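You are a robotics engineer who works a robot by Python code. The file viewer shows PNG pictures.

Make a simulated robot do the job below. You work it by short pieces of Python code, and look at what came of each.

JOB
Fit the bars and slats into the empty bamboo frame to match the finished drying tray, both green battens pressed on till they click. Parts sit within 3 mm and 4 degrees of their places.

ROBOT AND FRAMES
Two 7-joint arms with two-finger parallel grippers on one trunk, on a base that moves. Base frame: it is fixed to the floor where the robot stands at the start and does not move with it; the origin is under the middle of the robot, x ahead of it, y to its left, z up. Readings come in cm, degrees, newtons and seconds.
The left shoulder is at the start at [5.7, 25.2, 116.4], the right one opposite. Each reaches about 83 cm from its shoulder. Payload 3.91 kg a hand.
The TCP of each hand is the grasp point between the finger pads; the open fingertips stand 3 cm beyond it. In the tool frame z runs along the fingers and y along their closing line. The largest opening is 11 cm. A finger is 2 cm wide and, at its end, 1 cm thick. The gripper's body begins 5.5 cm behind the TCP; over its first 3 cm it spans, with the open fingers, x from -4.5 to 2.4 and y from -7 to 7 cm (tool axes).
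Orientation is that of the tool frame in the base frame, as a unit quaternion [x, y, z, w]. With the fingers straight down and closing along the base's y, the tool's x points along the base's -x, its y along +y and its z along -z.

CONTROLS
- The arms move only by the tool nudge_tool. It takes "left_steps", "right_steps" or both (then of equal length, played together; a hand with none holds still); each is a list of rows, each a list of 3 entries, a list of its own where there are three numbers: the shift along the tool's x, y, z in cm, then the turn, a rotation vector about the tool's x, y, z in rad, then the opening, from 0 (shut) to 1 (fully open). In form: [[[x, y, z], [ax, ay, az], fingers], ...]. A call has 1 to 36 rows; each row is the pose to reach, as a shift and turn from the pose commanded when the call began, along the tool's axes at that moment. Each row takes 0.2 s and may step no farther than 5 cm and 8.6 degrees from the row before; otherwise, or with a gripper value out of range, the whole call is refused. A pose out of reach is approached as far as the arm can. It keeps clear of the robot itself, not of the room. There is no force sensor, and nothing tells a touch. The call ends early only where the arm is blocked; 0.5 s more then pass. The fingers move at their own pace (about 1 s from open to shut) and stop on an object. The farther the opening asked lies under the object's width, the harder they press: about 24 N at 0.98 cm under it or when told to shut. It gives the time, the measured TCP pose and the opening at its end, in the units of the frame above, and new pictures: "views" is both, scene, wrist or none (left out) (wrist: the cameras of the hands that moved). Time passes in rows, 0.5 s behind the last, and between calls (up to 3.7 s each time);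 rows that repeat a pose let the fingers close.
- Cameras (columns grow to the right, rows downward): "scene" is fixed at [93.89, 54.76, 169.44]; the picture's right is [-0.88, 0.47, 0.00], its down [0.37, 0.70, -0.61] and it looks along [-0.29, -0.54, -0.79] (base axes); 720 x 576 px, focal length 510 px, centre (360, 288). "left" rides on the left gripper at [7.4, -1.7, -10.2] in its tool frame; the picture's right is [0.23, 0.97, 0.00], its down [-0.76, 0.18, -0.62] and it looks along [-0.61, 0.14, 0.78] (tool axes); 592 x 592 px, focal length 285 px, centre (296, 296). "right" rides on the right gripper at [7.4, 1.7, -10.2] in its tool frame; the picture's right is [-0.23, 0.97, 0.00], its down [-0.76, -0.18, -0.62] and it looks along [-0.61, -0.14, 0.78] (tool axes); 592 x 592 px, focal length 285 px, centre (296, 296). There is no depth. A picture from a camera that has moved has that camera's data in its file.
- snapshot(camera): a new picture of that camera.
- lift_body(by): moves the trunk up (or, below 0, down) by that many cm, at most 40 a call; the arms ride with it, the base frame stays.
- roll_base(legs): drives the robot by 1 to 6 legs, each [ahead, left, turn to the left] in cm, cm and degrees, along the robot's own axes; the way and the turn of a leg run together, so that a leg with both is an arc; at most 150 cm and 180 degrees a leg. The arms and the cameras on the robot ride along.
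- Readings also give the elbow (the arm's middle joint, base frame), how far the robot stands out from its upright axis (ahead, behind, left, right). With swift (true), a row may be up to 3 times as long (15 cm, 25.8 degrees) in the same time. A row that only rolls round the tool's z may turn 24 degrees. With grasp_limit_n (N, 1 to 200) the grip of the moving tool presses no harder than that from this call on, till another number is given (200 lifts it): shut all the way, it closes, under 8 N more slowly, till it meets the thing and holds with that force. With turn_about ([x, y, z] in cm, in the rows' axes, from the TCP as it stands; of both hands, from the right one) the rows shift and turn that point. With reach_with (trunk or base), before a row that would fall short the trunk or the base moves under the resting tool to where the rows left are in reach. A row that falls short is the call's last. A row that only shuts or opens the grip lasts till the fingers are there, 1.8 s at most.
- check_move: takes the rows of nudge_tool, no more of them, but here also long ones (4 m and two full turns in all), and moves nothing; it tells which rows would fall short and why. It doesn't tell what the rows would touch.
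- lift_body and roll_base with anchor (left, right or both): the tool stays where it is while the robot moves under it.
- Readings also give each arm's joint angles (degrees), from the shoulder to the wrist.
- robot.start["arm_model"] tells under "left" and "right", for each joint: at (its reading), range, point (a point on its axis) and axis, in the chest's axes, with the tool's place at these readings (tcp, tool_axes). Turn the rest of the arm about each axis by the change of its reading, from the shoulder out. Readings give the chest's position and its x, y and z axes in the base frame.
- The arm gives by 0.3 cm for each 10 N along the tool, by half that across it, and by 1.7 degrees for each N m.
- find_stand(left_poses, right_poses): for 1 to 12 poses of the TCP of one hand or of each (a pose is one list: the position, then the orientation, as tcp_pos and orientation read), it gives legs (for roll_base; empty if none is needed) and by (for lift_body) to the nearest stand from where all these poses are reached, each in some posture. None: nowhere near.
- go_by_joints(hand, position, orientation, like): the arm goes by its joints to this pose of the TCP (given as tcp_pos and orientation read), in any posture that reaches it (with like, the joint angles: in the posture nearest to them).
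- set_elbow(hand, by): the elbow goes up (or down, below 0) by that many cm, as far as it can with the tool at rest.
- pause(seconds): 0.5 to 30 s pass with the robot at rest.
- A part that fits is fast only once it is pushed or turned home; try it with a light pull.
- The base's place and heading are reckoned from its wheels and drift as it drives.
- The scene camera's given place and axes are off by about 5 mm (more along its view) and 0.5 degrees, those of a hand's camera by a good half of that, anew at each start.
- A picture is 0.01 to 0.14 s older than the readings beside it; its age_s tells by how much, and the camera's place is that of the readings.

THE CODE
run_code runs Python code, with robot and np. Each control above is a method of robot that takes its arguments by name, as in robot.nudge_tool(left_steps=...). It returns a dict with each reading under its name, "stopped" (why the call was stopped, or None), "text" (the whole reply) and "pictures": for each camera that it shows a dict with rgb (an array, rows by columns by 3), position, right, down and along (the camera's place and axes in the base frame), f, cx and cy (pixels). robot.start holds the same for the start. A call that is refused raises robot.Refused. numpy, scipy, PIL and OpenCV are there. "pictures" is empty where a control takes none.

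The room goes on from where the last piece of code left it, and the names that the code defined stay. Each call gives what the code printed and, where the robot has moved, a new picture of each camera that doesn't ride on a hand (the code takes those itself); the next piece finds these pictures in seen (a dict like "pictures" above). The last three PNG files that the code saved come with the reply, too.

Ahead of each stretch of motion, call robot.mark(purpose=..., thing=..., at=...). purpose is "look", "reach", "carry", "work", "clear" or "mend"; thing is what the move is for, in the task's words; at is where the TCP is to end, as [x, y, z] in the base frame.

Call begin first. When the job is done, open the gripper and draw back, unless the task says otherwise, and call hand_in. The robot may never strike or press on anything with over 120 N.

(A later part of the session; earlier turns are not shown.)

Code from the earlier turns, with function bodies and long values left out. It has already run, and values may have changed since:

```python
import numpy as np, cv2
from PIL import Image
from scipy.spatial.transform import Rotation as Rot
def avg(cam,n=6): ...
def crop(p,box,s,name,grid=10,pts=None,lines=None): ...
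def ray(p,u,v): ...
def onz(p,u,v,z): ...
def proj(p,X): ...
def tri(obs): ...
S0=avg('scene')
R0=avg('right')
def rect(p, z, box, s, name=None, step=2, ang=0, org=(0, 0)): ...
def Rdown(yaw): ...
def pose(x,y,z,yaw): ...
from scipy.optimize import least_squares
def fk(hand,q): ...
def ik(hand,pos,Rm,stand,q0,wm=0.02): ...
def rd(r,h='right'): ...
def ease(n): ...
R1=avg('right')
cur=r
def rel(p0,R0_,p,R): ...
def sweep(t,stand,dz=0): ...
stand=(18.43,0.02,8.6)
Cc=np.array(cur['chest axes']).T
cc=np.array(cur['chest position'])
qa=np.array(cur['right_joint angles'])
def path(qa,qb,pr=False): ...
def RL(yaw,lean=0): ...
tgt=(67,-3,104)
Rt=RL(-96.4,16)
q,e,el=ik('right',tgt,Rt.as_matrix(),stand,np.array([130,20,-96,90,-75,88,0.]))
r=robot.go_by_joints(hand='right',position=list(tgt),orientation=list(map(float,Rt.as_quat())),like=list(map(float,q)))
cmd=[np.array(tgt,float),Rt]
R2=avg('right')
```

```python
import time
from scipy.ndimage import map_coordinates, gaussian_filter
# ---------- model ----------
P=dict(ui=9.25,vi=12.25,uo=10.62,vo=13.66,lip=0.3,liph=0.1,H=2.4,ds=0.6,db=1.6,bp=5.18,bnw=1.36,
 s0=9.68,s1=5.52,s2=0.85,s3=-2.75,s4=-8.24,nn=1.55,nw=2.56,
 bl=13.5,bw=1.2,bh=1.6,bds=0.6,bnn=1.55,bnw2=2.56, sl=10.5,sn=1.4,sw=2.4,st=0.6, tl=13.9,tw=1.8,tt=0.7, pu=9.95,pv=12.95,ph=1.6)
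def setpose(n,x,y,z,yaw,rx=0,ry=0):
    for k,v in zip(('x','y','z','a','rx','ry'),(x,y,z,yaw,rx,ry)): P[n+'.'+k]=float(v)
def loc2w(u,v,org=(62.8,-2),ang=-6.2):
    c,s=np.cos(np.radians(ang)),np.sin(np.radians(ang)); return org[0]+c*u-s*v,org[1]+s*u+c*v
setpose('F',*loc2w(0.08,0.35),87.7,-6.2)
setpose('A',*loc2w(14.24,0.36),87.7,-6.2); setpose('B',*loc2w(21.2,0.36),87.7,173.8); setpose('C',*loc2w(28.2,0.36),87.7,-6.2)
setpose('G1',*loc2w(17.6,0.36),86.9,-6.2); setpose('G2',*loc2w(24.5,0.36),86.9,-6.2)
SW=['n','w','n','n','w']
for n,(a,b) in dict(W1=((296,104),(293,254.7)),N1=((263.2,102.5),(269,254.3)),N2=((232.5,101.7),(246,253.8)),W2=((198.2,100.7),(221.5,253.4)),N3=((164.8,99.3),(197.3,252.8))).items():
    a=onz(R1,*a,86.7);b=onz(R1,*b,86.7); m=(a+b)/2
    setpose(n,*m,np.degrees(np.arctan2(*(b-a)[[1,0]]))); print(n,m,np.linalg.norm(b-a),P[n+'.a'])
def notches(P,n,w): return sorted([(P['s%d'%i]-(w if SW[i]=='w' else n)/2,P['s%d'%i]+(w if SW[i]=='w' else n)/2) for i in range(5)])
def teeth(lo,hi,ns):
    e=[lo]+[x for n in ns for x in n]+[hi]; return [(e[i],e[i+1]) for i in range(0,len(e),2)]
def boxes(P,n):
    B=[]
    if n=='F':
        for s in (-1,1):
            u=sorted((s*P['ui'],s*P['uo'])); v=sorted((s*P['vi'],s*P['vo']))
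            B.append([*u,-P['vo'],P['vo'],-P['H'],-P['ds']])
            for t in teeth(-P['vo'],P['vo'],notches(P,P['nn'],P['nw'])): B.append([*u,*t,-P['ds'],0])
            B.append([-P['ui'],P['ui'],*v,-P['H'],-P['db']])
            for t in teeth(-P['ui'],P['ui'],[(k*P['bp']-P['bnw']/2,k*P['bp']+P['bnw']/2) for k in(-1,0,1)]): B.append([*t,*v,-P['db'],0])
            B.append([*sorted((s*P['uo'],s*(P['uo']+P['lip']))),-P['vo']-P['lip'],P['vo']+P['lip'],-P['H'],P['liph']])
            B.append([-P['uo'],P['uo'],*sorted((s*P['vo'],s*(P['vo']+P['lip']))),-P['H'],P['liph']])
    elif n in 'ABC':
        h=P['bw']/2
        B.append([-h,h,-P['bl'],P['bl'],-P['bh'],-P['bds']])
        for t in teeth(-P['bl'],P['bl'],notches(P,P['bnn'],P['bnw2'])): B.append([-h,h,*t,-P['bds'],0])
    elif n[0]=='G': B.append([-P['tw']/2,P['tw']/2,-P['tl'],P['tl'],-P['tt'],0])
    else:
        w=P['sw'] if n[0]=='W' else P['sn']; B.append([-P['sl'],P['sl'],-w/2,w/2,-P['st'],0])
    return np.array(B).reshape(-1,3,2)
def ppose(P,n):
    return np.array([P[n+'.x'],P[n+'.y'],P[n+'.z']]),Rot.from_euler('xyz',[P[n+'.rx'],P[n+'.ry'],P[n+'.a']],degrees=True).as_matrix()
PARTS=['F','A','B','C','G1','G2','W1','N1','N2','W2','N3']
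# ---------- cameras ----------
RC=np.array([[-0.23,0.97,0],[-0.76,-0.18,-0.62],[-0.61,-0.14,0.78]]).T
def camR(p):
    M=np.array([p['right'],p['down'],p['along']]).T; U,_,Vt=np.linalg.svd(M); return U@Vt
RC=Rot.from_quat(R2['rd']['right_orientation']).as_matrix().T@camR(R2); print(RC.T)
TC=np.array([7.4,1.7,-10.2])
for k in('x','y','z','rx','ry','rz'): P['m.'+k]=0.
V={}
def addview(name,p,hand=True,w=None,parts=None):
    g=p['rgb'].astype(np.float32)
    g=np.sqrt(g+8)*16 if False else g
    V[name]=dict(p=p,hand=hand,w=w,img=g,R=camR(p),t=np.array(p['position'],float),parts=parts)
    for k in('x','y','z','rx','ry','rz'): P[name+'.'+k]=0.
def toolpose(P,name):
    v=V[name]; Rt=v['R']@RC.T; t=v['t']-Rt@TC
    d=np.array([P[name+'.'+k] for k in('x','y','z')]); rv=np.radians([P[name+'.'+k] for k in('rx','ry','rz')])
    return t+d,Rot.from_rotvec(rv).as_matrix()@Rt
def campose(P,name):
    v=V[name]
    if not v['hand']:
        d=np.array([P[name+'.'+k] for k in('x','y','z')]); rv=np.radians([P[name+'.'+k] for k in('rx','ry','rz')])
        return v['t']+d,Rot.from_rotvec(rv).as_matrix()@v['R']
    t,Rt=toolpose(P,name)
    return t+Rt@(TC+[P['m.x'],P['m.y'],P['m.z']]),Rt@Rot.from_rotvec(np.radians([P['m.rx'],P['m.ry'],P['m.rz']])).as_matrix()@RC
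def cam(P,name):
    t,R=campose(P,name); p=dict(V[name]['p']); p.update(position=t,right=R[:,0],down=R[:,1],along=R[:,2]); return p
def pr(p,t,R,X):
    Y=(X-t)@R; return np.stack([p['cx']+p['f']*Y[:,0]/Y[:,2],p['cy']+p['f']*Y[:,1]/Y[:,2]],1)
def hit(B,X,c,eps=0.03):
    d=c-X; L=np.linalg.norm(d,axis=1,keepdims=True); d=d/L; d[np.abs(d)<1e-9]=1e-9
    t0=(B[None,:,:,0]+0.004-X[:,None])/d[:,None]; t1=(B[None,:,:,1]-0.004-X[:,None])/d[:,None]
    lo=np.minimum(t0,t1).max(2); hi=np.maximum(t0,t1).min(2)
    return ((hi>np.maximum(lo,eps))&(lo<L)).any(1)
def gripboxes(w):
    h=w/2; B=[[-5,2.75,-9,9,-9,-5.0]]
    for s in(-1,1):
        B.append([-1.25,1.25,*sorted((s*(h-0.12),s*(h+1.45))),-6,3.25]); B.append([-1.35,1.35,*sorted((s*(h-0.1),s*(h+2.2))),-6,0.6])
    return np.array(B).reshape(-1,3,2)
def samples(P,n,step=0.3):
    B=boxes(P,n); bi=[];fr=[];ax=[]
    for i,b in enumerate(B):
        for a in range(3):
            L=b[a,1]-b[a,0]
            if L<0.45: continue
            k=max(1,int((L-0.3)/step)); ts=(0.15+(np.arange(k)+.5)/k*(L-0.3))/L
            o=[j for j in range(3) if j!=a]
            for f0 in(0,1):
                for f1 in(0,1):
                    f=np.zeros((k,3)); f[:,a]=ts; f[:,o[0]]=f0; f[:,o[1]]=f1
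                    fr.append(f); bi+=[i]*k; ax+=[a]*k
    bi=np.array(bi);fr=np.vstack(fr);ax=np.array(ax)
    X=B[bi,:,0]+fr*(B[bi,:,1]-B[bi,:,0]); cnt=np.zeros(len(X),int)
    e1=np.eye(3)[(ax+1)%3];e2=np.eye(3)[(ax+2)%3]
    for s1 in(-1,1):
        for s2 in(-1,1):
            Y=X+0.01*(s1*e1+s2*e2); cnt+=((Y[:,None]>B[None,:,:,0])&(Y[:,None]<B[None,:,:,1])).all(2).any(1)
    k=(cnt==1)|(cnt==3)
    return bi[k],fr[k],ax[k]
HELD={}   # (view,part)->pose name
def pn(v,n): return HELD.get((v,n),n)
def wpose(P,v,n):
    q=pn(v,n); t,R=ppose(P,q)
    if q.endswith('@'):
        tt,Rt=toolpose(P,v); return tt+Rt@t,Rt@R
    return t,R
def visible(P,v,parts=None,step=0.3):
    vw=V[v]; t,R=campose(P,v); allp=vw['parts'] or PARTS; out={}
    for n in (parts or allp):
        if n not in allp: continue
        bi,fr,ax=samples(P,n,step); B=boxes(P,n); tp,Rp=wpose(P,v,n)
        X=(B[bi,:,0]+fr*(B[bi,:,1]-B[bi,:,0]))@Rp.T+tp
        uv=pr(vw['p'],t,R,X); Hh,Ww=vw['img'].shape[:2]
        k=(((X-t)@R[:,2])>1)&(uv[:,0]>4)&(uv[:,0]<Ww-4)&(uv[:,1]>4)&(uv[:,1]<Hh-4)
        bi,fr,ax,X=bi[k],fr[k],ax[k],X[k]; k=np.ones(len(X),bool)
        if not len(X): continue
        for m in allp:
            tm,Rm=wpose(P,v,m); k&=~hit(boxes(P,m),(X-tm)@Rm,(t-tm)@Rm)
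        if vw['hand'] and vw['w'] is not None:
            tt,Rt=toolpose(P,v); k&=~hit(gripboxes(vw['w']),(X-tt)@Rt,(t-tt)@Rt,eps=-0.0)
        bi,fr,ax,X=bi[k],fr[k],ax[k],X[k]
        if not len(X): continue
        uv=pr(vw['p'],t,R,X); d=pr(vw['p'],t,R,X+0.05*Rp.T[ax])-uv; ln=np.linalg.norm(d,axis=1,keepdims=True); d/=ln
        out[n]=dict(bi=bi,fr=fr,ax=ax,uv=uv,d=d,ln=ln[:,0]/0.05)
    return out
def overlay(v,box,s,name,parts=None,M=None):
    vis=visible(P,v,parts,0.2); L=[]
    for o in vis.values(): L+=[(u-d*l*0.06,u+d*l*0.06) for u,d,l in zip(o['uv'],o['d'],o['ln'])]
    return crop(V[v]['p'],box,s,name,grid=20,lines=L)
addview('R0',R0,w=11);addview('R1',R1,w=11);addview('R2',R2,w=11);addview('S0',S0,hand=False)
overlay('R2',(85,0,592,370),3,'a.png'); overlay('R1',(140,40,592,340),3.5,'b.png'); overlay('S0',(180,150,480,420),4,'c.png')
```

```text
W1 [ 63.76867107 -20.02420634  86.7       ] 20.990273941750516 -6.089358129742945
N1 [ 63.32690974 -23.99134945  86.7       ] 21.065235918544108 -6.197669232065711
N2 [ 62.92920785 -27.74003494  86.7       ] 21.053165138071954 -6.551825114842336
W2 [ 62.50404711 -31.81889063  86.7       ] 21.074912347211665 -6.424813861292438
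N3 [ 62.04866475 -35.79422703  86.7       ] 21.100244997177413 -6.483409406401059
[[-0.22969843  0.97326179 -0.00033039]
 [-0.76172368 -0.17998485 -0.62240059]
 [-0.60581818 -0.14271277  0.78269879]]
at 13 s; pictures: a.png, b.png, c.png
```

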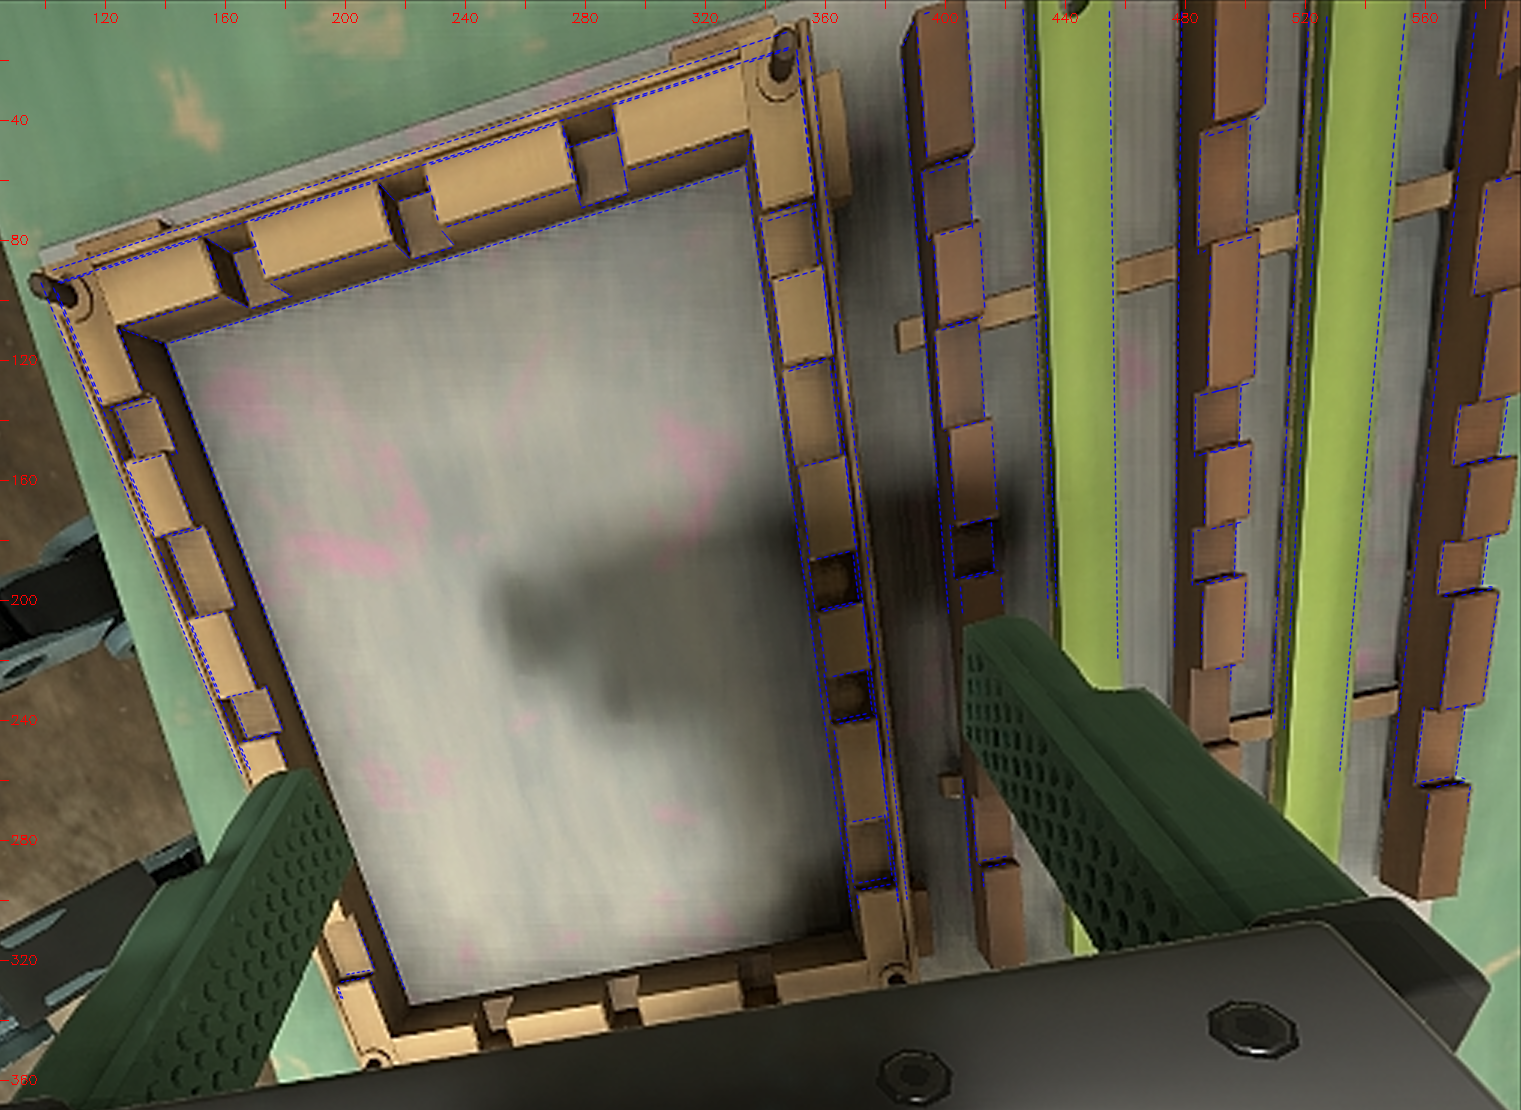

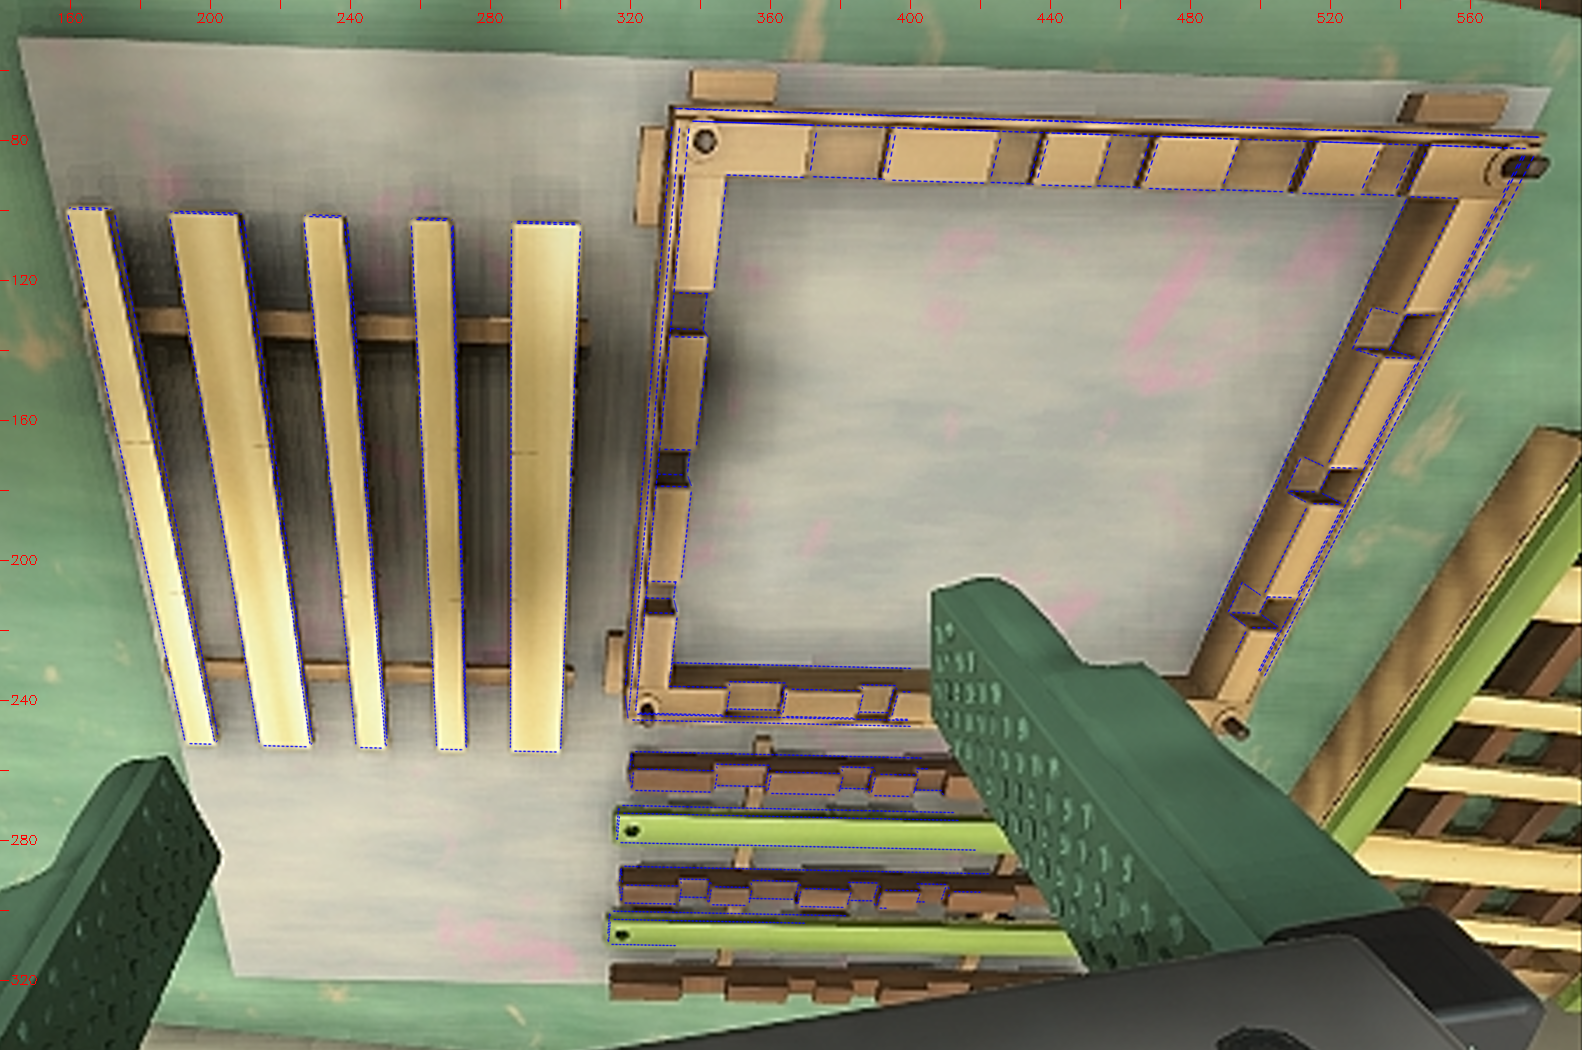

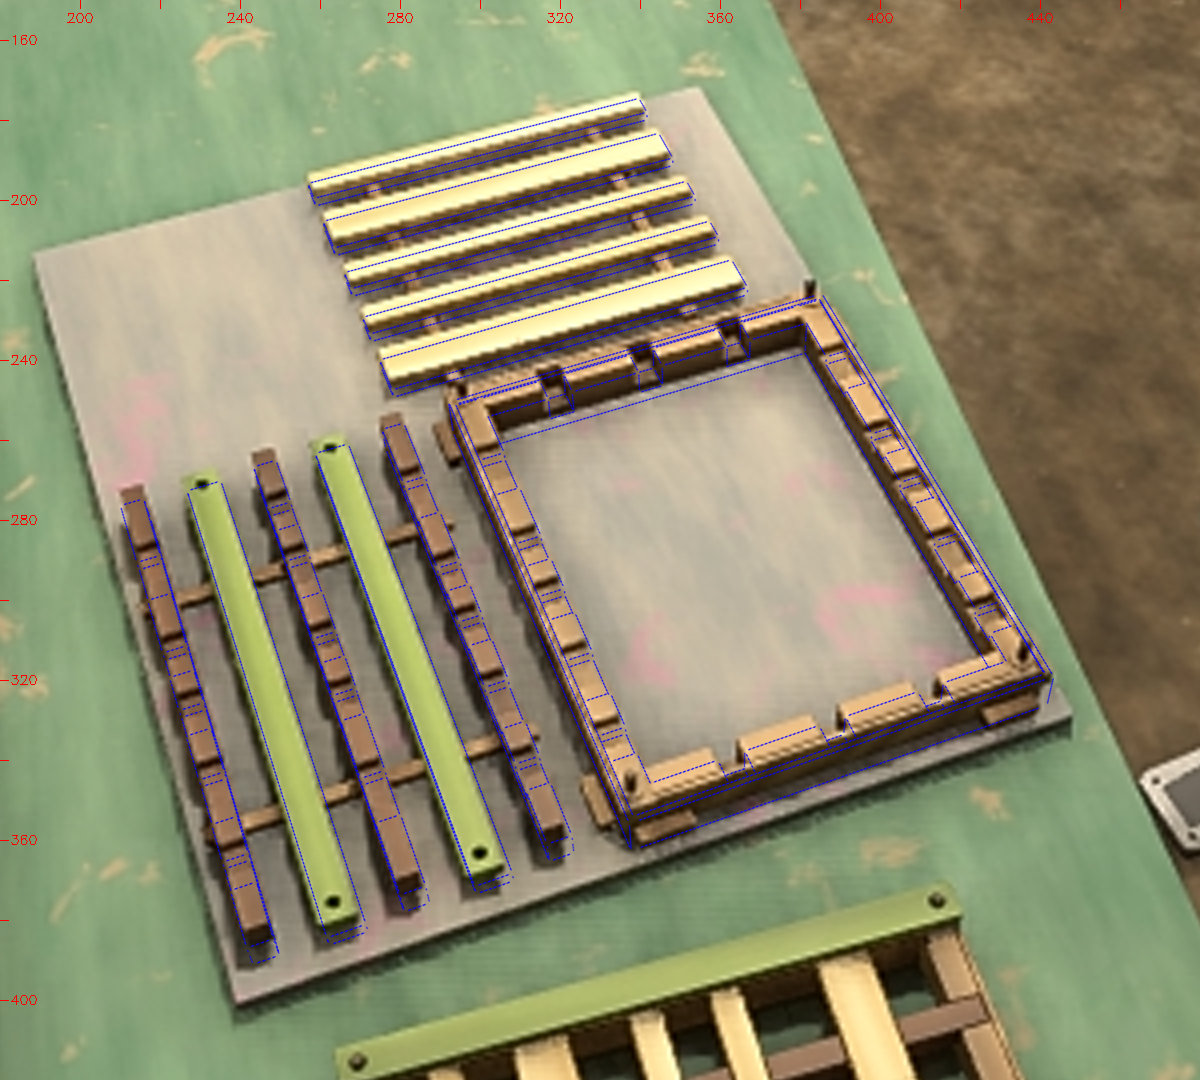

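```python
from scipy.spatial import cKDTree
P['liph']=0.0; P['S0.z']=-0.0
def match(P,v,rad=2.0,parts=None,sep=2.2,thr=7,step=0.3):
    vis=visible(P,v,parts,step); img=V[v]['img']; out={}
    if not vis: return out
    dense=visible(P,v,None,0.1)
    U=np.vstack([o['uv'] for o in dense.values()]); T=cKDTree(U)
    s=np.arange(-rad-1,rad+1.01,0.25)
    for n,o in vis.items():
        uv,d=o['uv'],o['d']; nr=np.stack([-d[:,1],d[:,0]],1)
        ok=o['ln']>1.5
        for i,nb in enumerate(T.query_ball_point(uv,sep+1.2)):
            D=U[nb]-uv[i]; a=np.abs(D@nr[i]); b=np.abs(D@d[i])
            if ((a>0.35)&(a<sep)&(b<1.3)).any(): ok[i]=False
        G=uv[:,None,None,:]+s[None,:,None,None]*nr[:,None,None,:]+np.array([-1,0,1.])[None,None,:,None]*d[:,None,None,:]-0.5
        I=np.stack([map_coordinates(img[...,c],[G[...,1],G[...,0]],order=1) for c in range(3)],-1).mean(2)
        g=np.linalg.norm(I[:,4:]-I[:,:-4],axis=2); g=gaussian_filter(g,(0,1.2)); sc=s[2:-2]
        lm=np.zeros_like(g,bool); lm[:,1:-1]=(g[:,1:-1]>=g[:,:-2])&(g[:,1:-1]>g[:,2:])
        sco=np.where(lm,g*np.exp(-0.5*(sc/(rad*0.9))**2),0); j=np.clip(sco.argmax(1),1,len(sc)-2); ii=np.arange(len(j))
        a,b,c=g[ii,j-1],g[ii,j],g[ii,j+1]; off=sc[j]+0.25*np.clip(0.5*(a-c)/np.minimum(a-2*b+c,-1e-6),-1,1)
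        ok&=(sco.max(1)>0)&(b>thr)&(np.abs(off)<=rad)
        if ok.sum(): out[n]=dict(bi=o['bi'][ok],fr=o['fr'][ok],ax=o['ax'][ok],q=(uv+off[:,None]*nr)[ok],nr=nr[ok],w=np.minimum(1,b[ok]/30)*np.minimum(1,np.sqrt(o['ln'][ok]*step/2)))
    return out
def resid(P,v,M):
    t,R=campose(P,v); out={}
    for n,o in M.items():
        B=boxes(P,n); tp,Rp=wpose(P,v,n); bi=o['bi']
        X=(B[bi,:,0]+o['fr']*(B[bi,:,1]-B[bi,:,0]))@Rp.T+tp
        out[n]=((pr(V[v]['p'],t,R,X)-o['q'])*o['nr']).sum(1)
    return out
PRI={}
def pri(name,ks,m,s):
    for k in ks: PRI[name+'.'+k]=(m,s)
pri('m','xyz',0,0.3); pri('m',('rx','ry','rz'),0,0.3)
def vpri(v,a=0.04,b=0.07): pri(v,'xyz',0,a); pri(v,('rx','ry','rz'),0,b)
for v in('R1','R2'): vpri(v)
vpri('R0',0.4,0.4); PRI['R0.z']=(0,0.04); pri('R0',('rx','ry'),0,0.07); vpri('S0',0.8,0.6)
K6=('x','y','z','rx','ry','rz')
def keys(n,ks=K6): return [n+'.'+k for k in ks]
PX={}  # manual points
def fit(views,free,rads=(3,2,1.5,1.2),parts=None,sig=1.0,verbose=True,extra=None,sep=2.2):
    for rad in rads:
        Ms={v:match(P,v,rad,parts,sep=sep) for v in views}
        for it in range(3):
            def F(Q):
                rs=[np.concatenate([e for e in resid(Q,v,Ms[v]).values()]) for v in views if Ms[v]]
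                return np.concatenate(rs)
            w0=np.concatenate([o['w'] for v in views for o in Ms[v].values()])
            r0=F(P); J=np.zeros((len(r0),len(free)))
            for i,k in enumerate(free):
                Q=dict(P);Q[k]+=1e-3; J[:,i]=(F(Q)-r0)/1e-3
            c=max(0.35,rad*0.3); w=w0/np.sqrt(1+(r0/c)**2)/sig
            A=(J*w[:,None]).T@(J*w[:,None]); g=(J*w[:,None]).T@(r0*w)
            for i,k in enumerate(free):
                m,s=PRI.get(k,(P[k],2.0)); A[i,i]+=1/s**2; g[i]+=(P[k]-m)/s**2
            if extra:
                e0=np.array(extra(P)); Je=np.zeros((len(e0),len(free)))
                for i,k in enumerate(free):
                    Q=dict(P);Q[k]+=1e-3; Je[:,i]=(np.array(extra(Q))-e0)/1e-3
                A+=Je.T@Je; g+=Je.T@e0
            dx=-np.linalg.solve(A,g)
            for k,d in zip(free,dx): P[k]+=float(d)
    sd=np.sqrt(np.diag(np.linalg.inv(A)))
    if verbose:
        for v in views:
            rr=resid(P,v,Ms[v]); print(v,{n:(len(e),round(float(np.median(np.abs(e))),2)) for n,e in rr.items()})
    return dict(zip(free,sd))
def show(sd,ks=None): print('; '.join('%s %.3f(%.3f)'%(k,P[k],sd[k]) for k in (ks or sd)))
# coarse scene alignment from the batten holes
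P['S0.x']=0;P['S0.y']=0
obs=[((0,12.95,0),'G1',(299.8,363.3)),((0,-12.95,0),'G1',(262.6,262)),((0,12.95,0),'G2',(263.2,375.3)),((0,-12.95,0),'G2',(230.5,271)),((-9.95,-12.95,1.5),'F',(382.5,220.7)),((-9.95,12.95,1.5),'F',(436.3,310.3))]
def f(x):
    for k,a in zip(keys('S0'),x): P[k]=a
    c=cam(P,'S0'); return np.r_[np.concatenate([proj(c,ppose(P,n)[0]+ppose(P,n)[1]@np.array(X))-uv for X,n,uv in obs]),x/0.8]
s=least_squares(f,np.zeros(6)); f(s.x); print(s.x,s.fun.round(1))
t0=time.time()
GEO=['ui','vi','uo','vo','H','ds','db','bp','bnw','s0','s1','s2','s3','s4','nn','nw','bl','bw','bh','bds','bnn','bnw2','sl','sn','sw','st','tl','tw','tt']
for k in GEO: PRI[k]=(P[k],0.2)
free=keys('m')+keys('R1')+keys('R2')+keys('S0')+keys('R0')+GEO+[k for n in PARTS for k in keys(n,('x','y','z','a'))]
def same(Q): return [(Q['B.z']-Q['A.z'])/.02,(Q['C.z']-Q['A.z'])/.02,(Q['G1.z']-Q['G2.z'])/.02]+[(Q[n+'.z']-Q['W1.z'])/.02 for n in('N1','N2','N3','W2')]
sd=fit(['R0','R1','R2','S0'],free,extra=same); show(sd); print(time.time()-t0)
```

```text
[-0.03825764 -0.06871083 -0.23734547  0.36453537  0.16128706  0.16606516] [ 0.1 -0.4  0.1  0.1 -0.   0.1 -0.1  0.4  0.1 -0.2 -0.2  0.1 -0.  -0.1 -0.3  0.5  0.2  0.2]
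R0 {'F': (287, 0.28), 'W1': (125, 0.14), 'N1': (125, 0.21), 'N2': (129, 0.16), 'W2': (139, 0.16), 'N3': (139, 0.12)}
R1 {'F': (643, 0.17), 'A': (110, 0.18), 'B': (126, 0.17), 'G1': (162, 0.16), 'G2': (47, 0.17), 'W1': (290, 0.11), 'N1': (213, 0.16), 'N2': (213, 0.15), 'W2': (222, 0.13), 'N3': (212, 0.09)}
R2 {'F': (609, 0.11), 'A': (169, 0.19), 'B': (160, 0.17), 'C': (153, 0.17), 'G1': (149, 0.22), 'G2': (183, 0.17)}
S0 {'F': (548, 0.25), 'A': (70, 0.15), 'B': (108, 0.13), 'C': (207, 0.11), 'G1': (273, 0.11), 'G2': (273, 0.08), 'W1': (213, 0.08), 'N1': (204, 0.09), 'N2': (204, 0.11), 'W2': (213, 0.09), 'N3': (204, 0.1)}
m.x -0.116(0.090); m.y 0.034(0.090); m.z 0.012(0.252); m.rx -0.020(0.083); m.ry 0.173(0.080); m.rz 0.137(0.205); R1.x -0.004(0.040); R1.y 0.001(0.040); R1.z 0.000(0.032); R1.rx 0.015(0.058); R1.ry 0.007(0.064); R1.rz 0.011(0.054); R2.x -0.001(0.040); R2.y -0.002(0.040); R2.z -0.001(0.037); R2.rx 0.015(0.063); R2.ry 0.028(0.064); R2.rz -0.002(0.054); S0.x 0.514(0.333); S0.y 0.324(0.249); S0.z 0.301(0.372); S0.rx 0.322(0.111); S0.ry 0.424(0.120); S0.rz 0.162(0.213); R0.x 0.341(0.094); R0.y -0.011(0.101); R0.z -0.000(0.035); R0.rx 0.013(0.059); R0.ry -0.006(0.065); R0.rz -0.299(0.095); ui 9.249(0.029); vi 12.309(0.038); uo 10.457(0.033); vo 13.524(0.043); H 2.548(0.023); ds 0.673(0.039); db 1.773(0.047); bp 5.203(0.026); bnw 1.356(0.034); s0 9.734(0.036); s1 5.502(0.032); s2 0.806(0.030); s3 -2.820(0.036); s4 -8.307(0.045); nn 1.620(0.038); nw 2.573(0.052); bl 13.488(0.067); bw 1.208(0.012); bh 1.742(0.023); bds 0.692(0.020); bnn 1.575(0.040); bnw2 2.579(0.046); sl 10.492(0.039); sn 1.338(0.013); sw 2.365(0.015); st 0.031(0.025); tl 13.900(0.198); tw 1.771(0.013); tt 0.675(0.022); F.x 62.929(0.066); F.y -1.672(0.076); F.z 87.802(0.270); F.a -6.277(0.210); A.x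 76.982(0.076); A.y -3.221(0.079); A.z 87.817(0.275); A.a -6.325(0.220); B.x 83.859(0.090); B.y -3.956(0.088); B.z 87.817(0.276); B.a 173.688(0.226); C.x 90.742(0.110); C.y -4.698(0.104); C.z 87.822(0.275); C.a -6.285(0.228); G1.x 80.463(0.085); G1.y -3.138(0.254); G1.z 86.894(0.279); G1.a -6.305(0.222); G2.x 87.361(0.102); G2.y -3.886(0.285); G2.z 86.895(0.278); G2.a -6.278(0.220); W1.x 63.731(0.073); W1.y -19.994(0.060); W1.z 86.774(0.275); W1.a -6.190(0.223); N1.x 63.306(0.085); N1.y -23.970(0.064); N1.z 86.779(0.275); N1.a -6.287(0.227); N2.x 62.878(0.092); N2.y -27.660(0.070); N2.z 86.772(0.276); N2.a -6.226(0.227); W2.x 62.435(0.100); W2.y -31.751(0.077); W2.z 86.771(0.276); W2.a -6.208(0.227); N3.x 61.926(0.115); N3.y -35.718(0.086); N3.z 86.770(0.276); N3.a -6.206(0.227)
24.423062086105347
at 13 s; pictures: none, as the robot has not moved
```

```python
P['st']=0.7; PRI['st']=(0.7,0.01)
c=cam(P,'R1'); tt,Rt=toolpose(P,'R1')
pts=[proj(c,tt+Rt@np.array([x,y,3.0])) for x in(1,-1) for y in(5.485,-5.485,6.485,-6.485)]
print(np.round(pts,1))
a=crop(R1,(395,195,475,275),10,None,grid=5,pts=pts); b=crop(R1,(140,245,220,325),10,None,grid=5,pts=pts)
Image.fromarray(np.hstack([b,a])).save('a.png')
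a=crop(R0,(395,195,475,275),10,None,grid=5,pts=pts); b=crop(R0,(140,245,220,325),10,None,grid=5,pts=pts)
Image.fromarray(np.hstack([b,a])).save('b.png')
overlay('R2',(85,0,592,370),3,'c.png')
```

```text
[[403.1 210.8]
 [191.5 257.2]
 [424.8 206. ]
 [174.4 260.9]
 [403.3 247.1]
 [207.2 286.6]
 [423.3 243.1]
 [191.2 289.8]]
at 13 s; pictures: a.png, b.png, c.png
```

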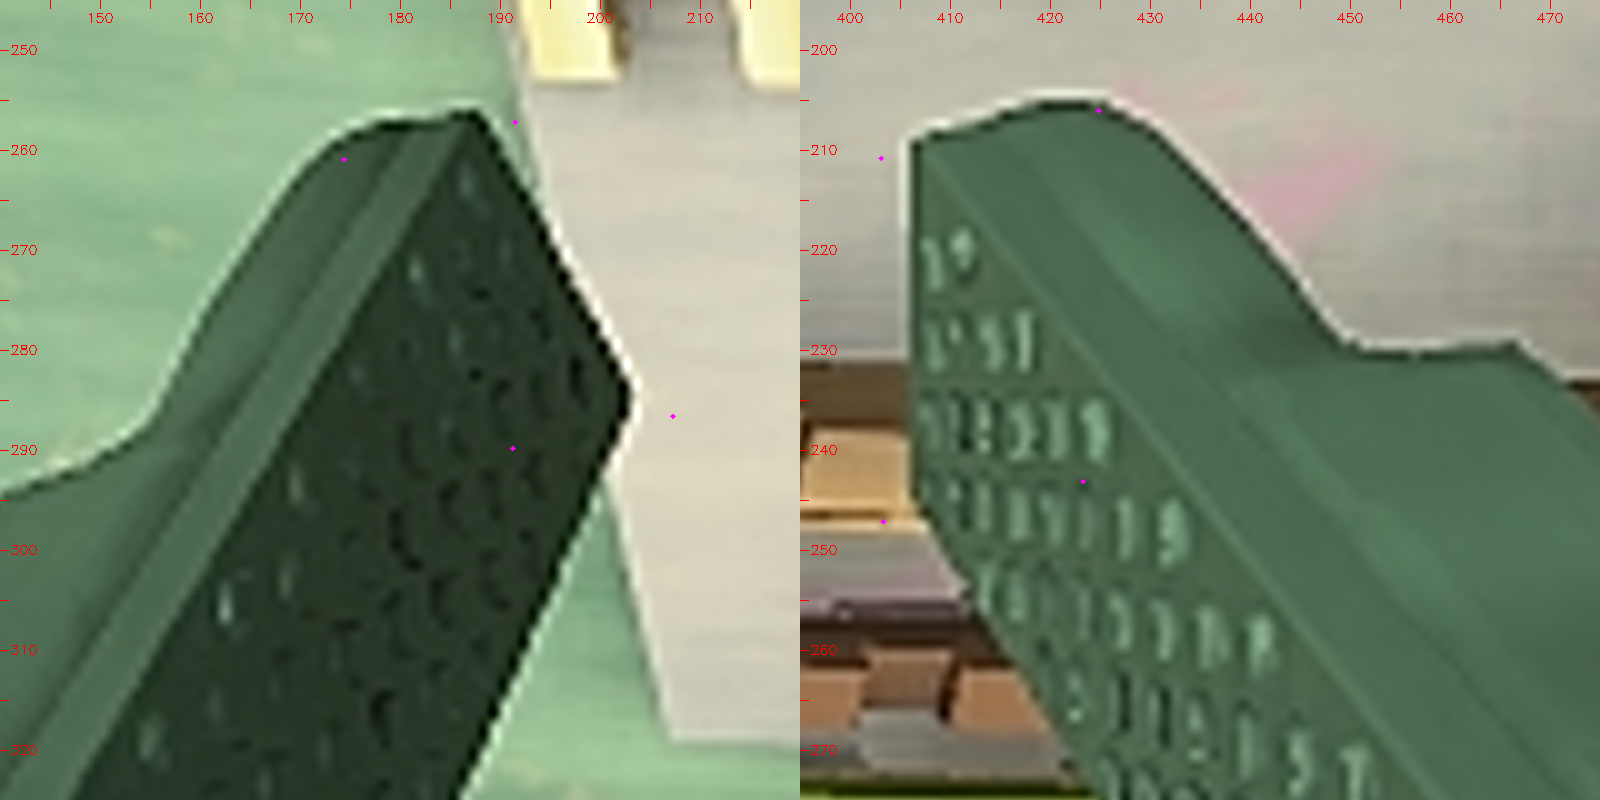

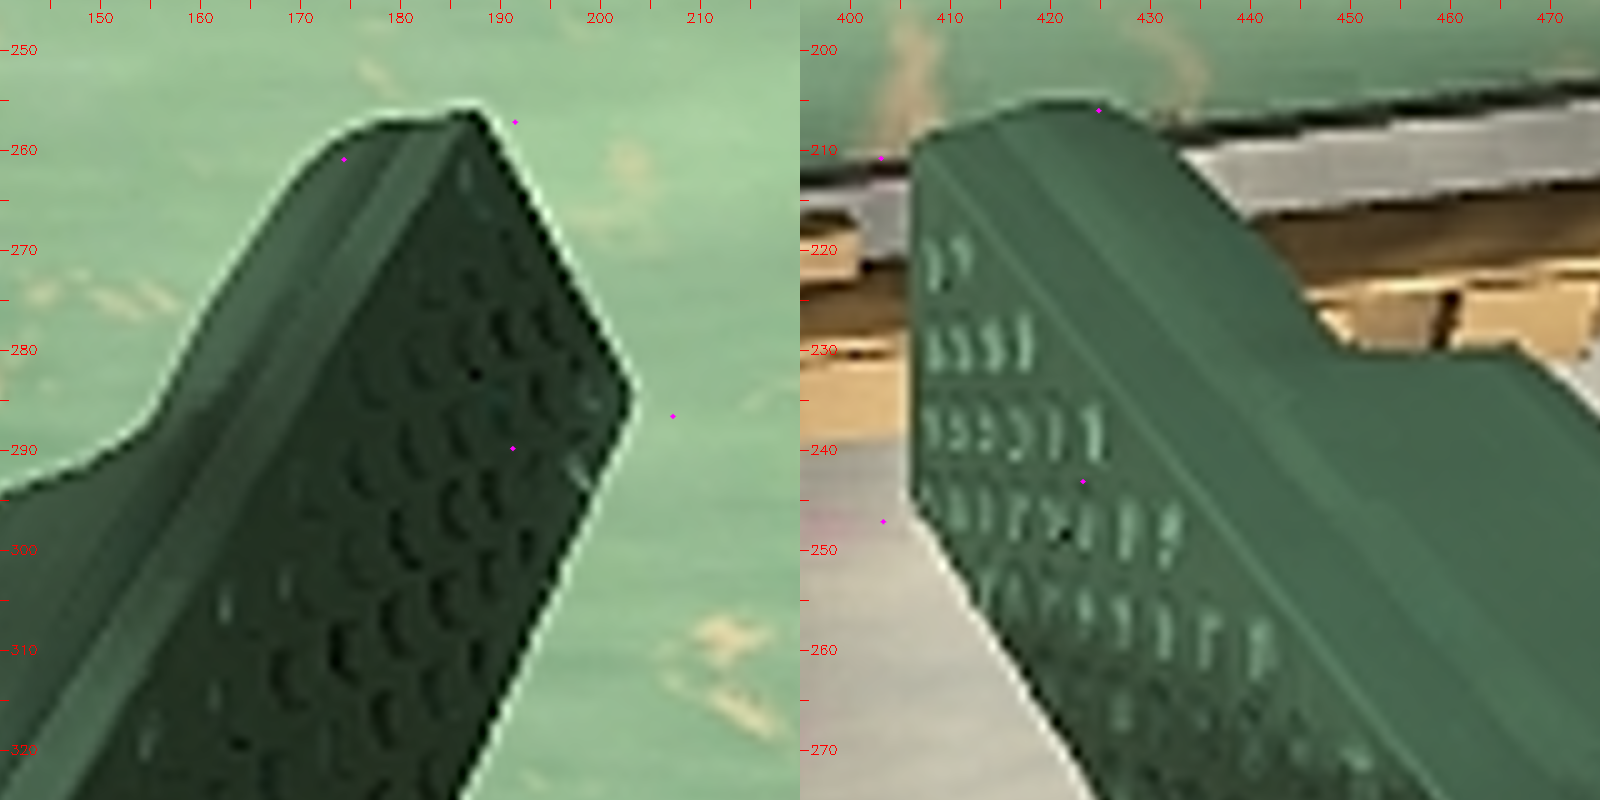

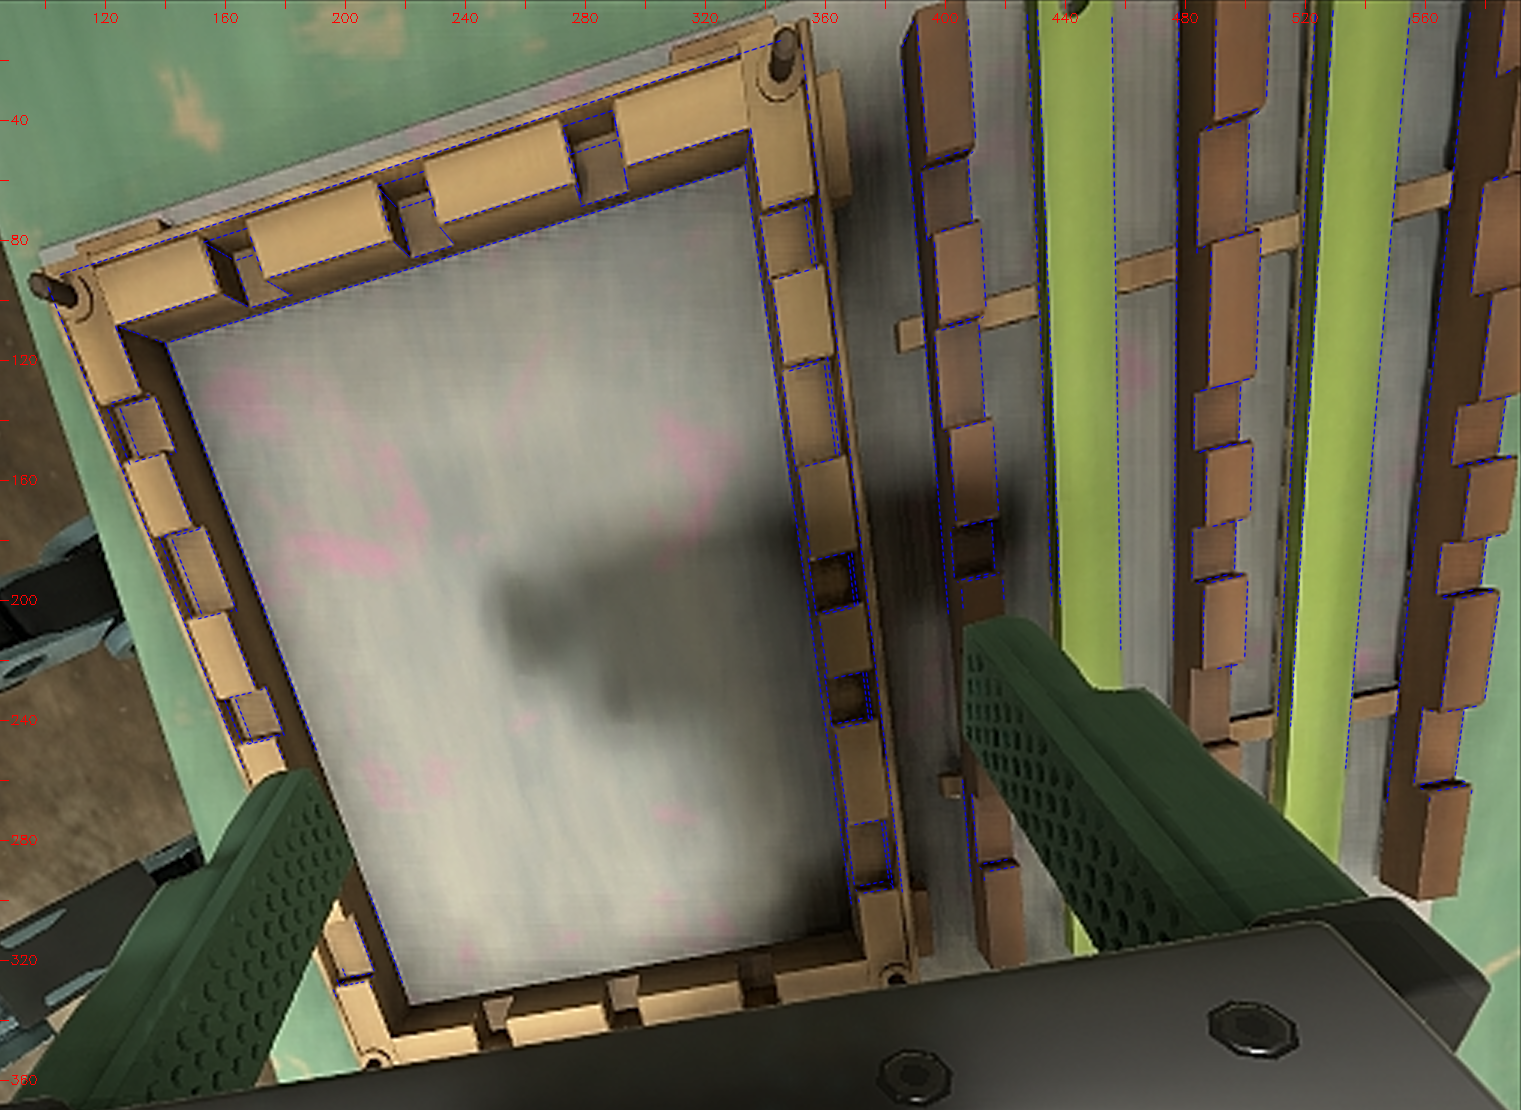

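```python
FO=np.array([(406.1,209.3),(406.2,245.2),(188.0,255.6),(203.6,284.6)])
def tipres(x,Q=P):
    c=cam(Q,'R1'); tt,Rt=toolpose(Q,'R1')
    x0,y0,z,h,w=x
    X=np.array([[x0+w,y0+h,z],[x0-w,y0+h,z],[x0+w,y0-h,z],[x0-w,y0-h,z]])
    return (proj(c,tt+X@Rt.T)-FO).ravel()
for fixed in ('x0','z','h'):
    i={'x0':0,'z':2,'h':3}[fixed]; x00=np.array([0,0,3,5.485,1.])
    s=least_squares(lambda x:np.r_[tipres(x),1000*(x[i]-x00[i])],x00); print(fixed,s.x.round(3),s.fun.round(2))
print(R2['rd']['right_gripper_width'],robot.start['left_gripper_width'])
# lip: profile across the left rail in the rectified picture
c=cam(P,'R2')
a=rect(c,P['F.z'],(4,13,7,16),120,None,step=0.5,ang=P['F.a'],org=(P['F.x'],P['F.y']))
c=cam(P,'R1')
b=rect(c,P['F.z'],(-13,-4,-15,-10),120,None,step=0.5,ang=P['F.a'],org=(P['F.x'],P['F.y']))
Image.fromarray(np.hstack([a,b])).save('a.png')
```

```text
x0 [ 0.    -0.034  3.189  5.711  0.991] [-0.1  -0.75 -0.22 -0.73  0.12  0.87  0.23  0.77  0.  ]
z [ 0.103 -0.009  3.     5.63   0.977] [-0.1  -0.75 -0.22 -0.73  0.12  0.87  0.23  0.77  0.  ]
h [0.288 0.036 2.66  5.485 0.952] [-0.1  -0.75 -0.22 -0.73  0.12  0.87  0.23  0.77 -0.  ]
10.97 11.02
at 13 s; pictures: a.png
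```

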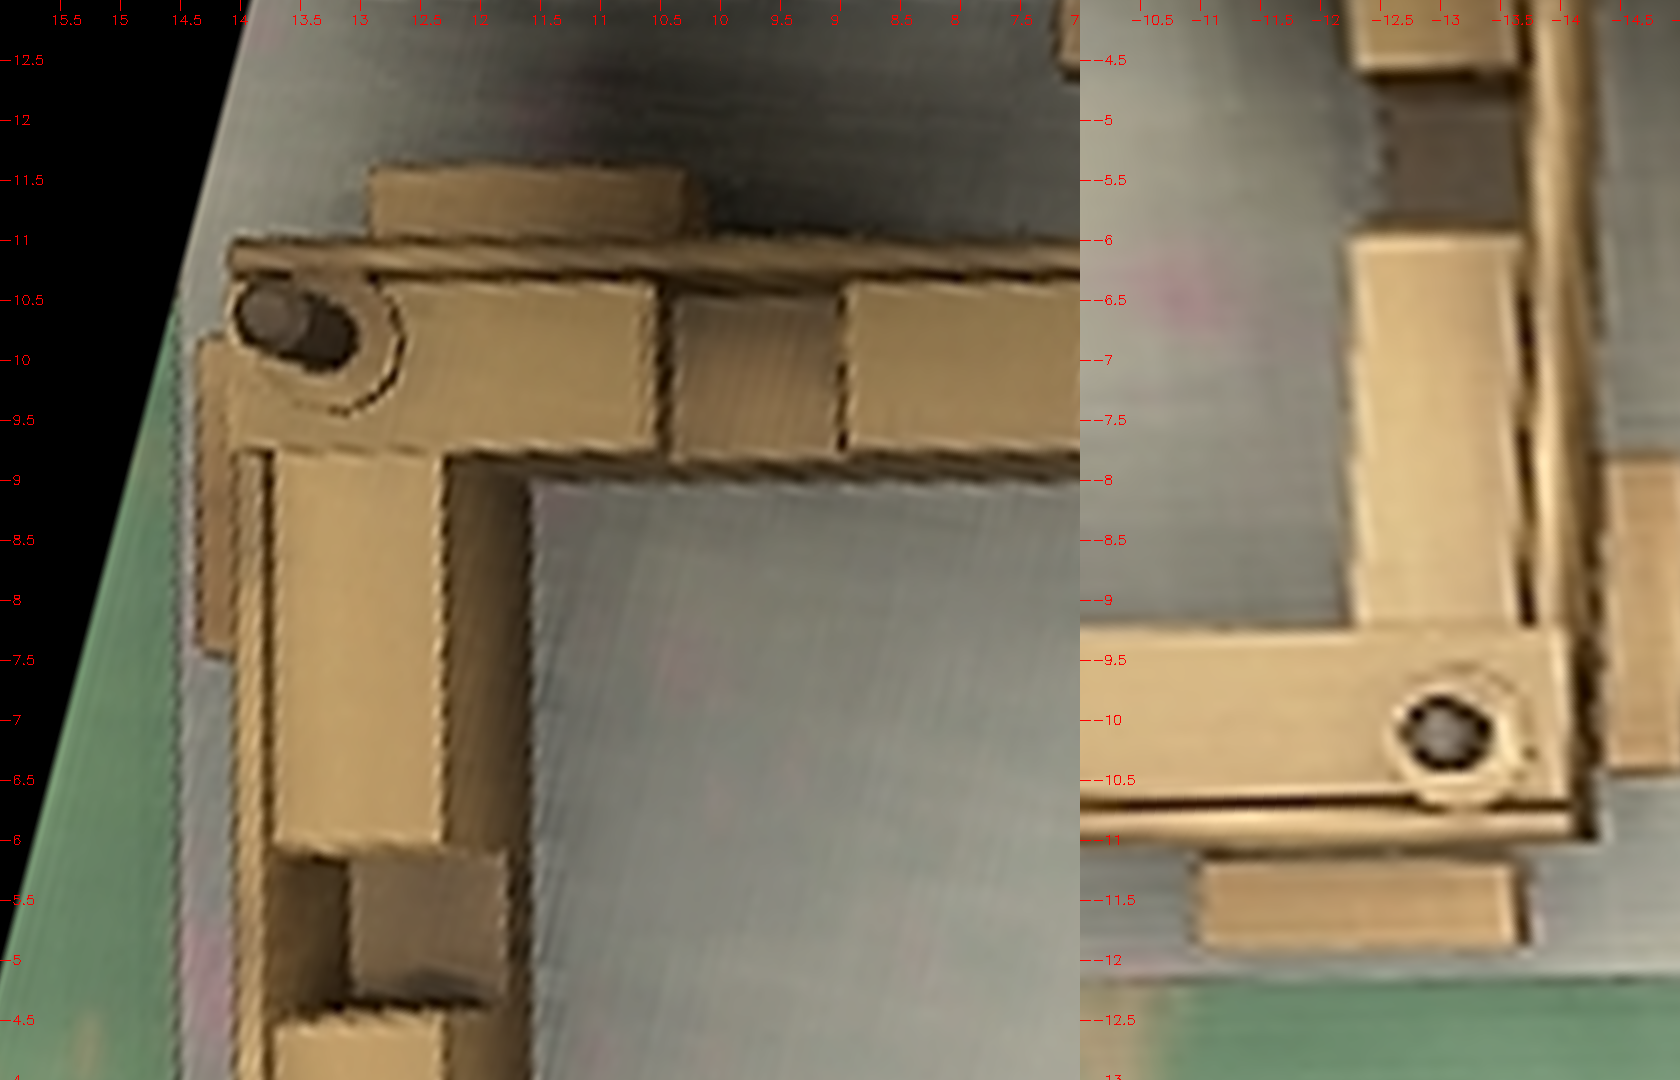

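```python
P['uo']=10.72;P['vo']=13.76;P['lip']=0.3
for k in('uo','vo','lip'): PRI[k]=(P[k],0.01)
P.update({'tip.z':3.0,'tip.h':5.63,'tip.w':0.98}); PRI['tip.z']=(3.0,0.15);PRI['tip.h']=(5.55,0.15);PRI['tip.w']=(1.0,0.03)
def tipx(Q): return list(tipres([0,0,Q['tip.z'],Q['tip.h'],Q['tip.w']],Q)/0.35)
from scipy.spatial.transform import Slerp
def plan(wps,start=None,tau=1.0):
    """wps: (pos,Rot,opening_cm,rows). Corner-blended path -> list of (pos,Rot,opening)"""
    p0,R0_,o0=start or (cmd[0],cmd[1],grip[0])
    T=np.r_[0,np.cumsum([w[3] for w in wps])]
    Ps=np.array([p0]+[w[0] for w in wps],float); Os=np.array([o0]+[w[2] for w in wps],float)
    sl=Slerp(T,Rot.concatenate([R0_]+[w[1] for w in wps]))
    n=int(np.ceil(T[-1]+2*tau-1e-6)); out=[]
    for i in range(1,n+1):
        tc=-tau+(T[-1]+2*tau)*i/n
        ts=np.clip(tc+np.linspace(-tau,tau,11),0,T[-1])
        out.append((np.array([np.interp(ts,T,Ps[:,k]).mean() for k in range(3)]),sl(ts).mean(),float(np.interp(ts,T,Os).mean())))
    return out
def torows(pl):
    return [rel(cmd[0],cmd[1],p,R)+[float(np.clip(o/11,0,1))] for p,R,o in pl]
LOG=[]
def run(pl,check=True,**kw):
    rows=torows(pl); pp=[cmd[0]]+[p for p,_,_ in pl]; RR=[cmd[1]]+[R for _,R,_ in pl]
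    ds=max(np.linalg.norm(a-b) for a,b in zip(pp,pp[1:])); da=max(np.degrees((a.inv()*b).magnitude()) for a,b in zip(RR,RR[1:]))
    if check:
        t=robot.check_move(right_steps=rows)['text']
        if 'every row is in reach' not in t: raise RuntimeError(t)
    r=robot.nudge_tool(right_steps=rows,**kw)
    cmd[0],cmd[1]=pl[-1][0].copy(),pl[-1][1]; grip[0]=pl[-1][2]
    p,R=rd(r); LOG.append((r,cmd[0].copy(),cmd[1]))
    print('rows',len(rows),'step %.1f/%.1f'%(ds,da),'stopped',r['stopped'],'| pos',p,'err',(p-cmd[0]).round(2),'rot err',np.degrees((R*cmd[1].inv()).as_rotvec()).round(2),'w',r['right_gripper_width'],'q',r['right_joint angles'],'t',r['clock'])
    if r['stopped']: print(r['text'])
    return r
grip=[11.0]
def fl(n,u,v,w=0,Q=None):
    t,R=ppose(Q or P,n); return t+R@np.array([u,v,w])
ACT=list(PARTS)
def look(name,r,n=5,parts=None):
    p=avg('right',n); p['rd']=r; addview(name,p,w=r['right_gripper_width'],parts=parts); vpri(name)
    t,R=toolpose(P,name); print(name,'cam-derived tool err',(t-cmd[0]).round(3),np.degrees((Rot.from_matrix(R)*cmd[1].inv()).as_rotvec()).round(2))
    return p
print(toolpose(P,'R2')[0])
g=fl('A',0,-1.0); yawA=P['A.a']-90
hov=g+[0,0,4.6]
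robot.mark(purpose='reach',thing='nearest brown bar',at=list(map(float,g+[0,0,1.8])))
pl=plan([(hov+[0,0,2],RL(yawA),2.4,4.5),(hov,RL(yawA),2.4,1.5)])
r=run(pl)
look('R3',r); overlay('R3',(0,0,592,400),2.6,'a.png')
```

```text
[ 67.01142104  -3.04150323 104.0590776 ]
rows 8 step 3.1/3.6 stopped None | pos [76.74 -4.49 92.44] err [-0.13 -0.27  0.02] rot err [-0.09 -0.08  0.33] w 2.43 q [112.2, 23.9, -95.8, 79.4, -90.5, 83.4, -19.8] t 14.7
R3 cam-derived tool err [-0.108 -0.164 -0.071] [-0.04  0.    0.32]
at 15 s; pictures: scene, a.png
```

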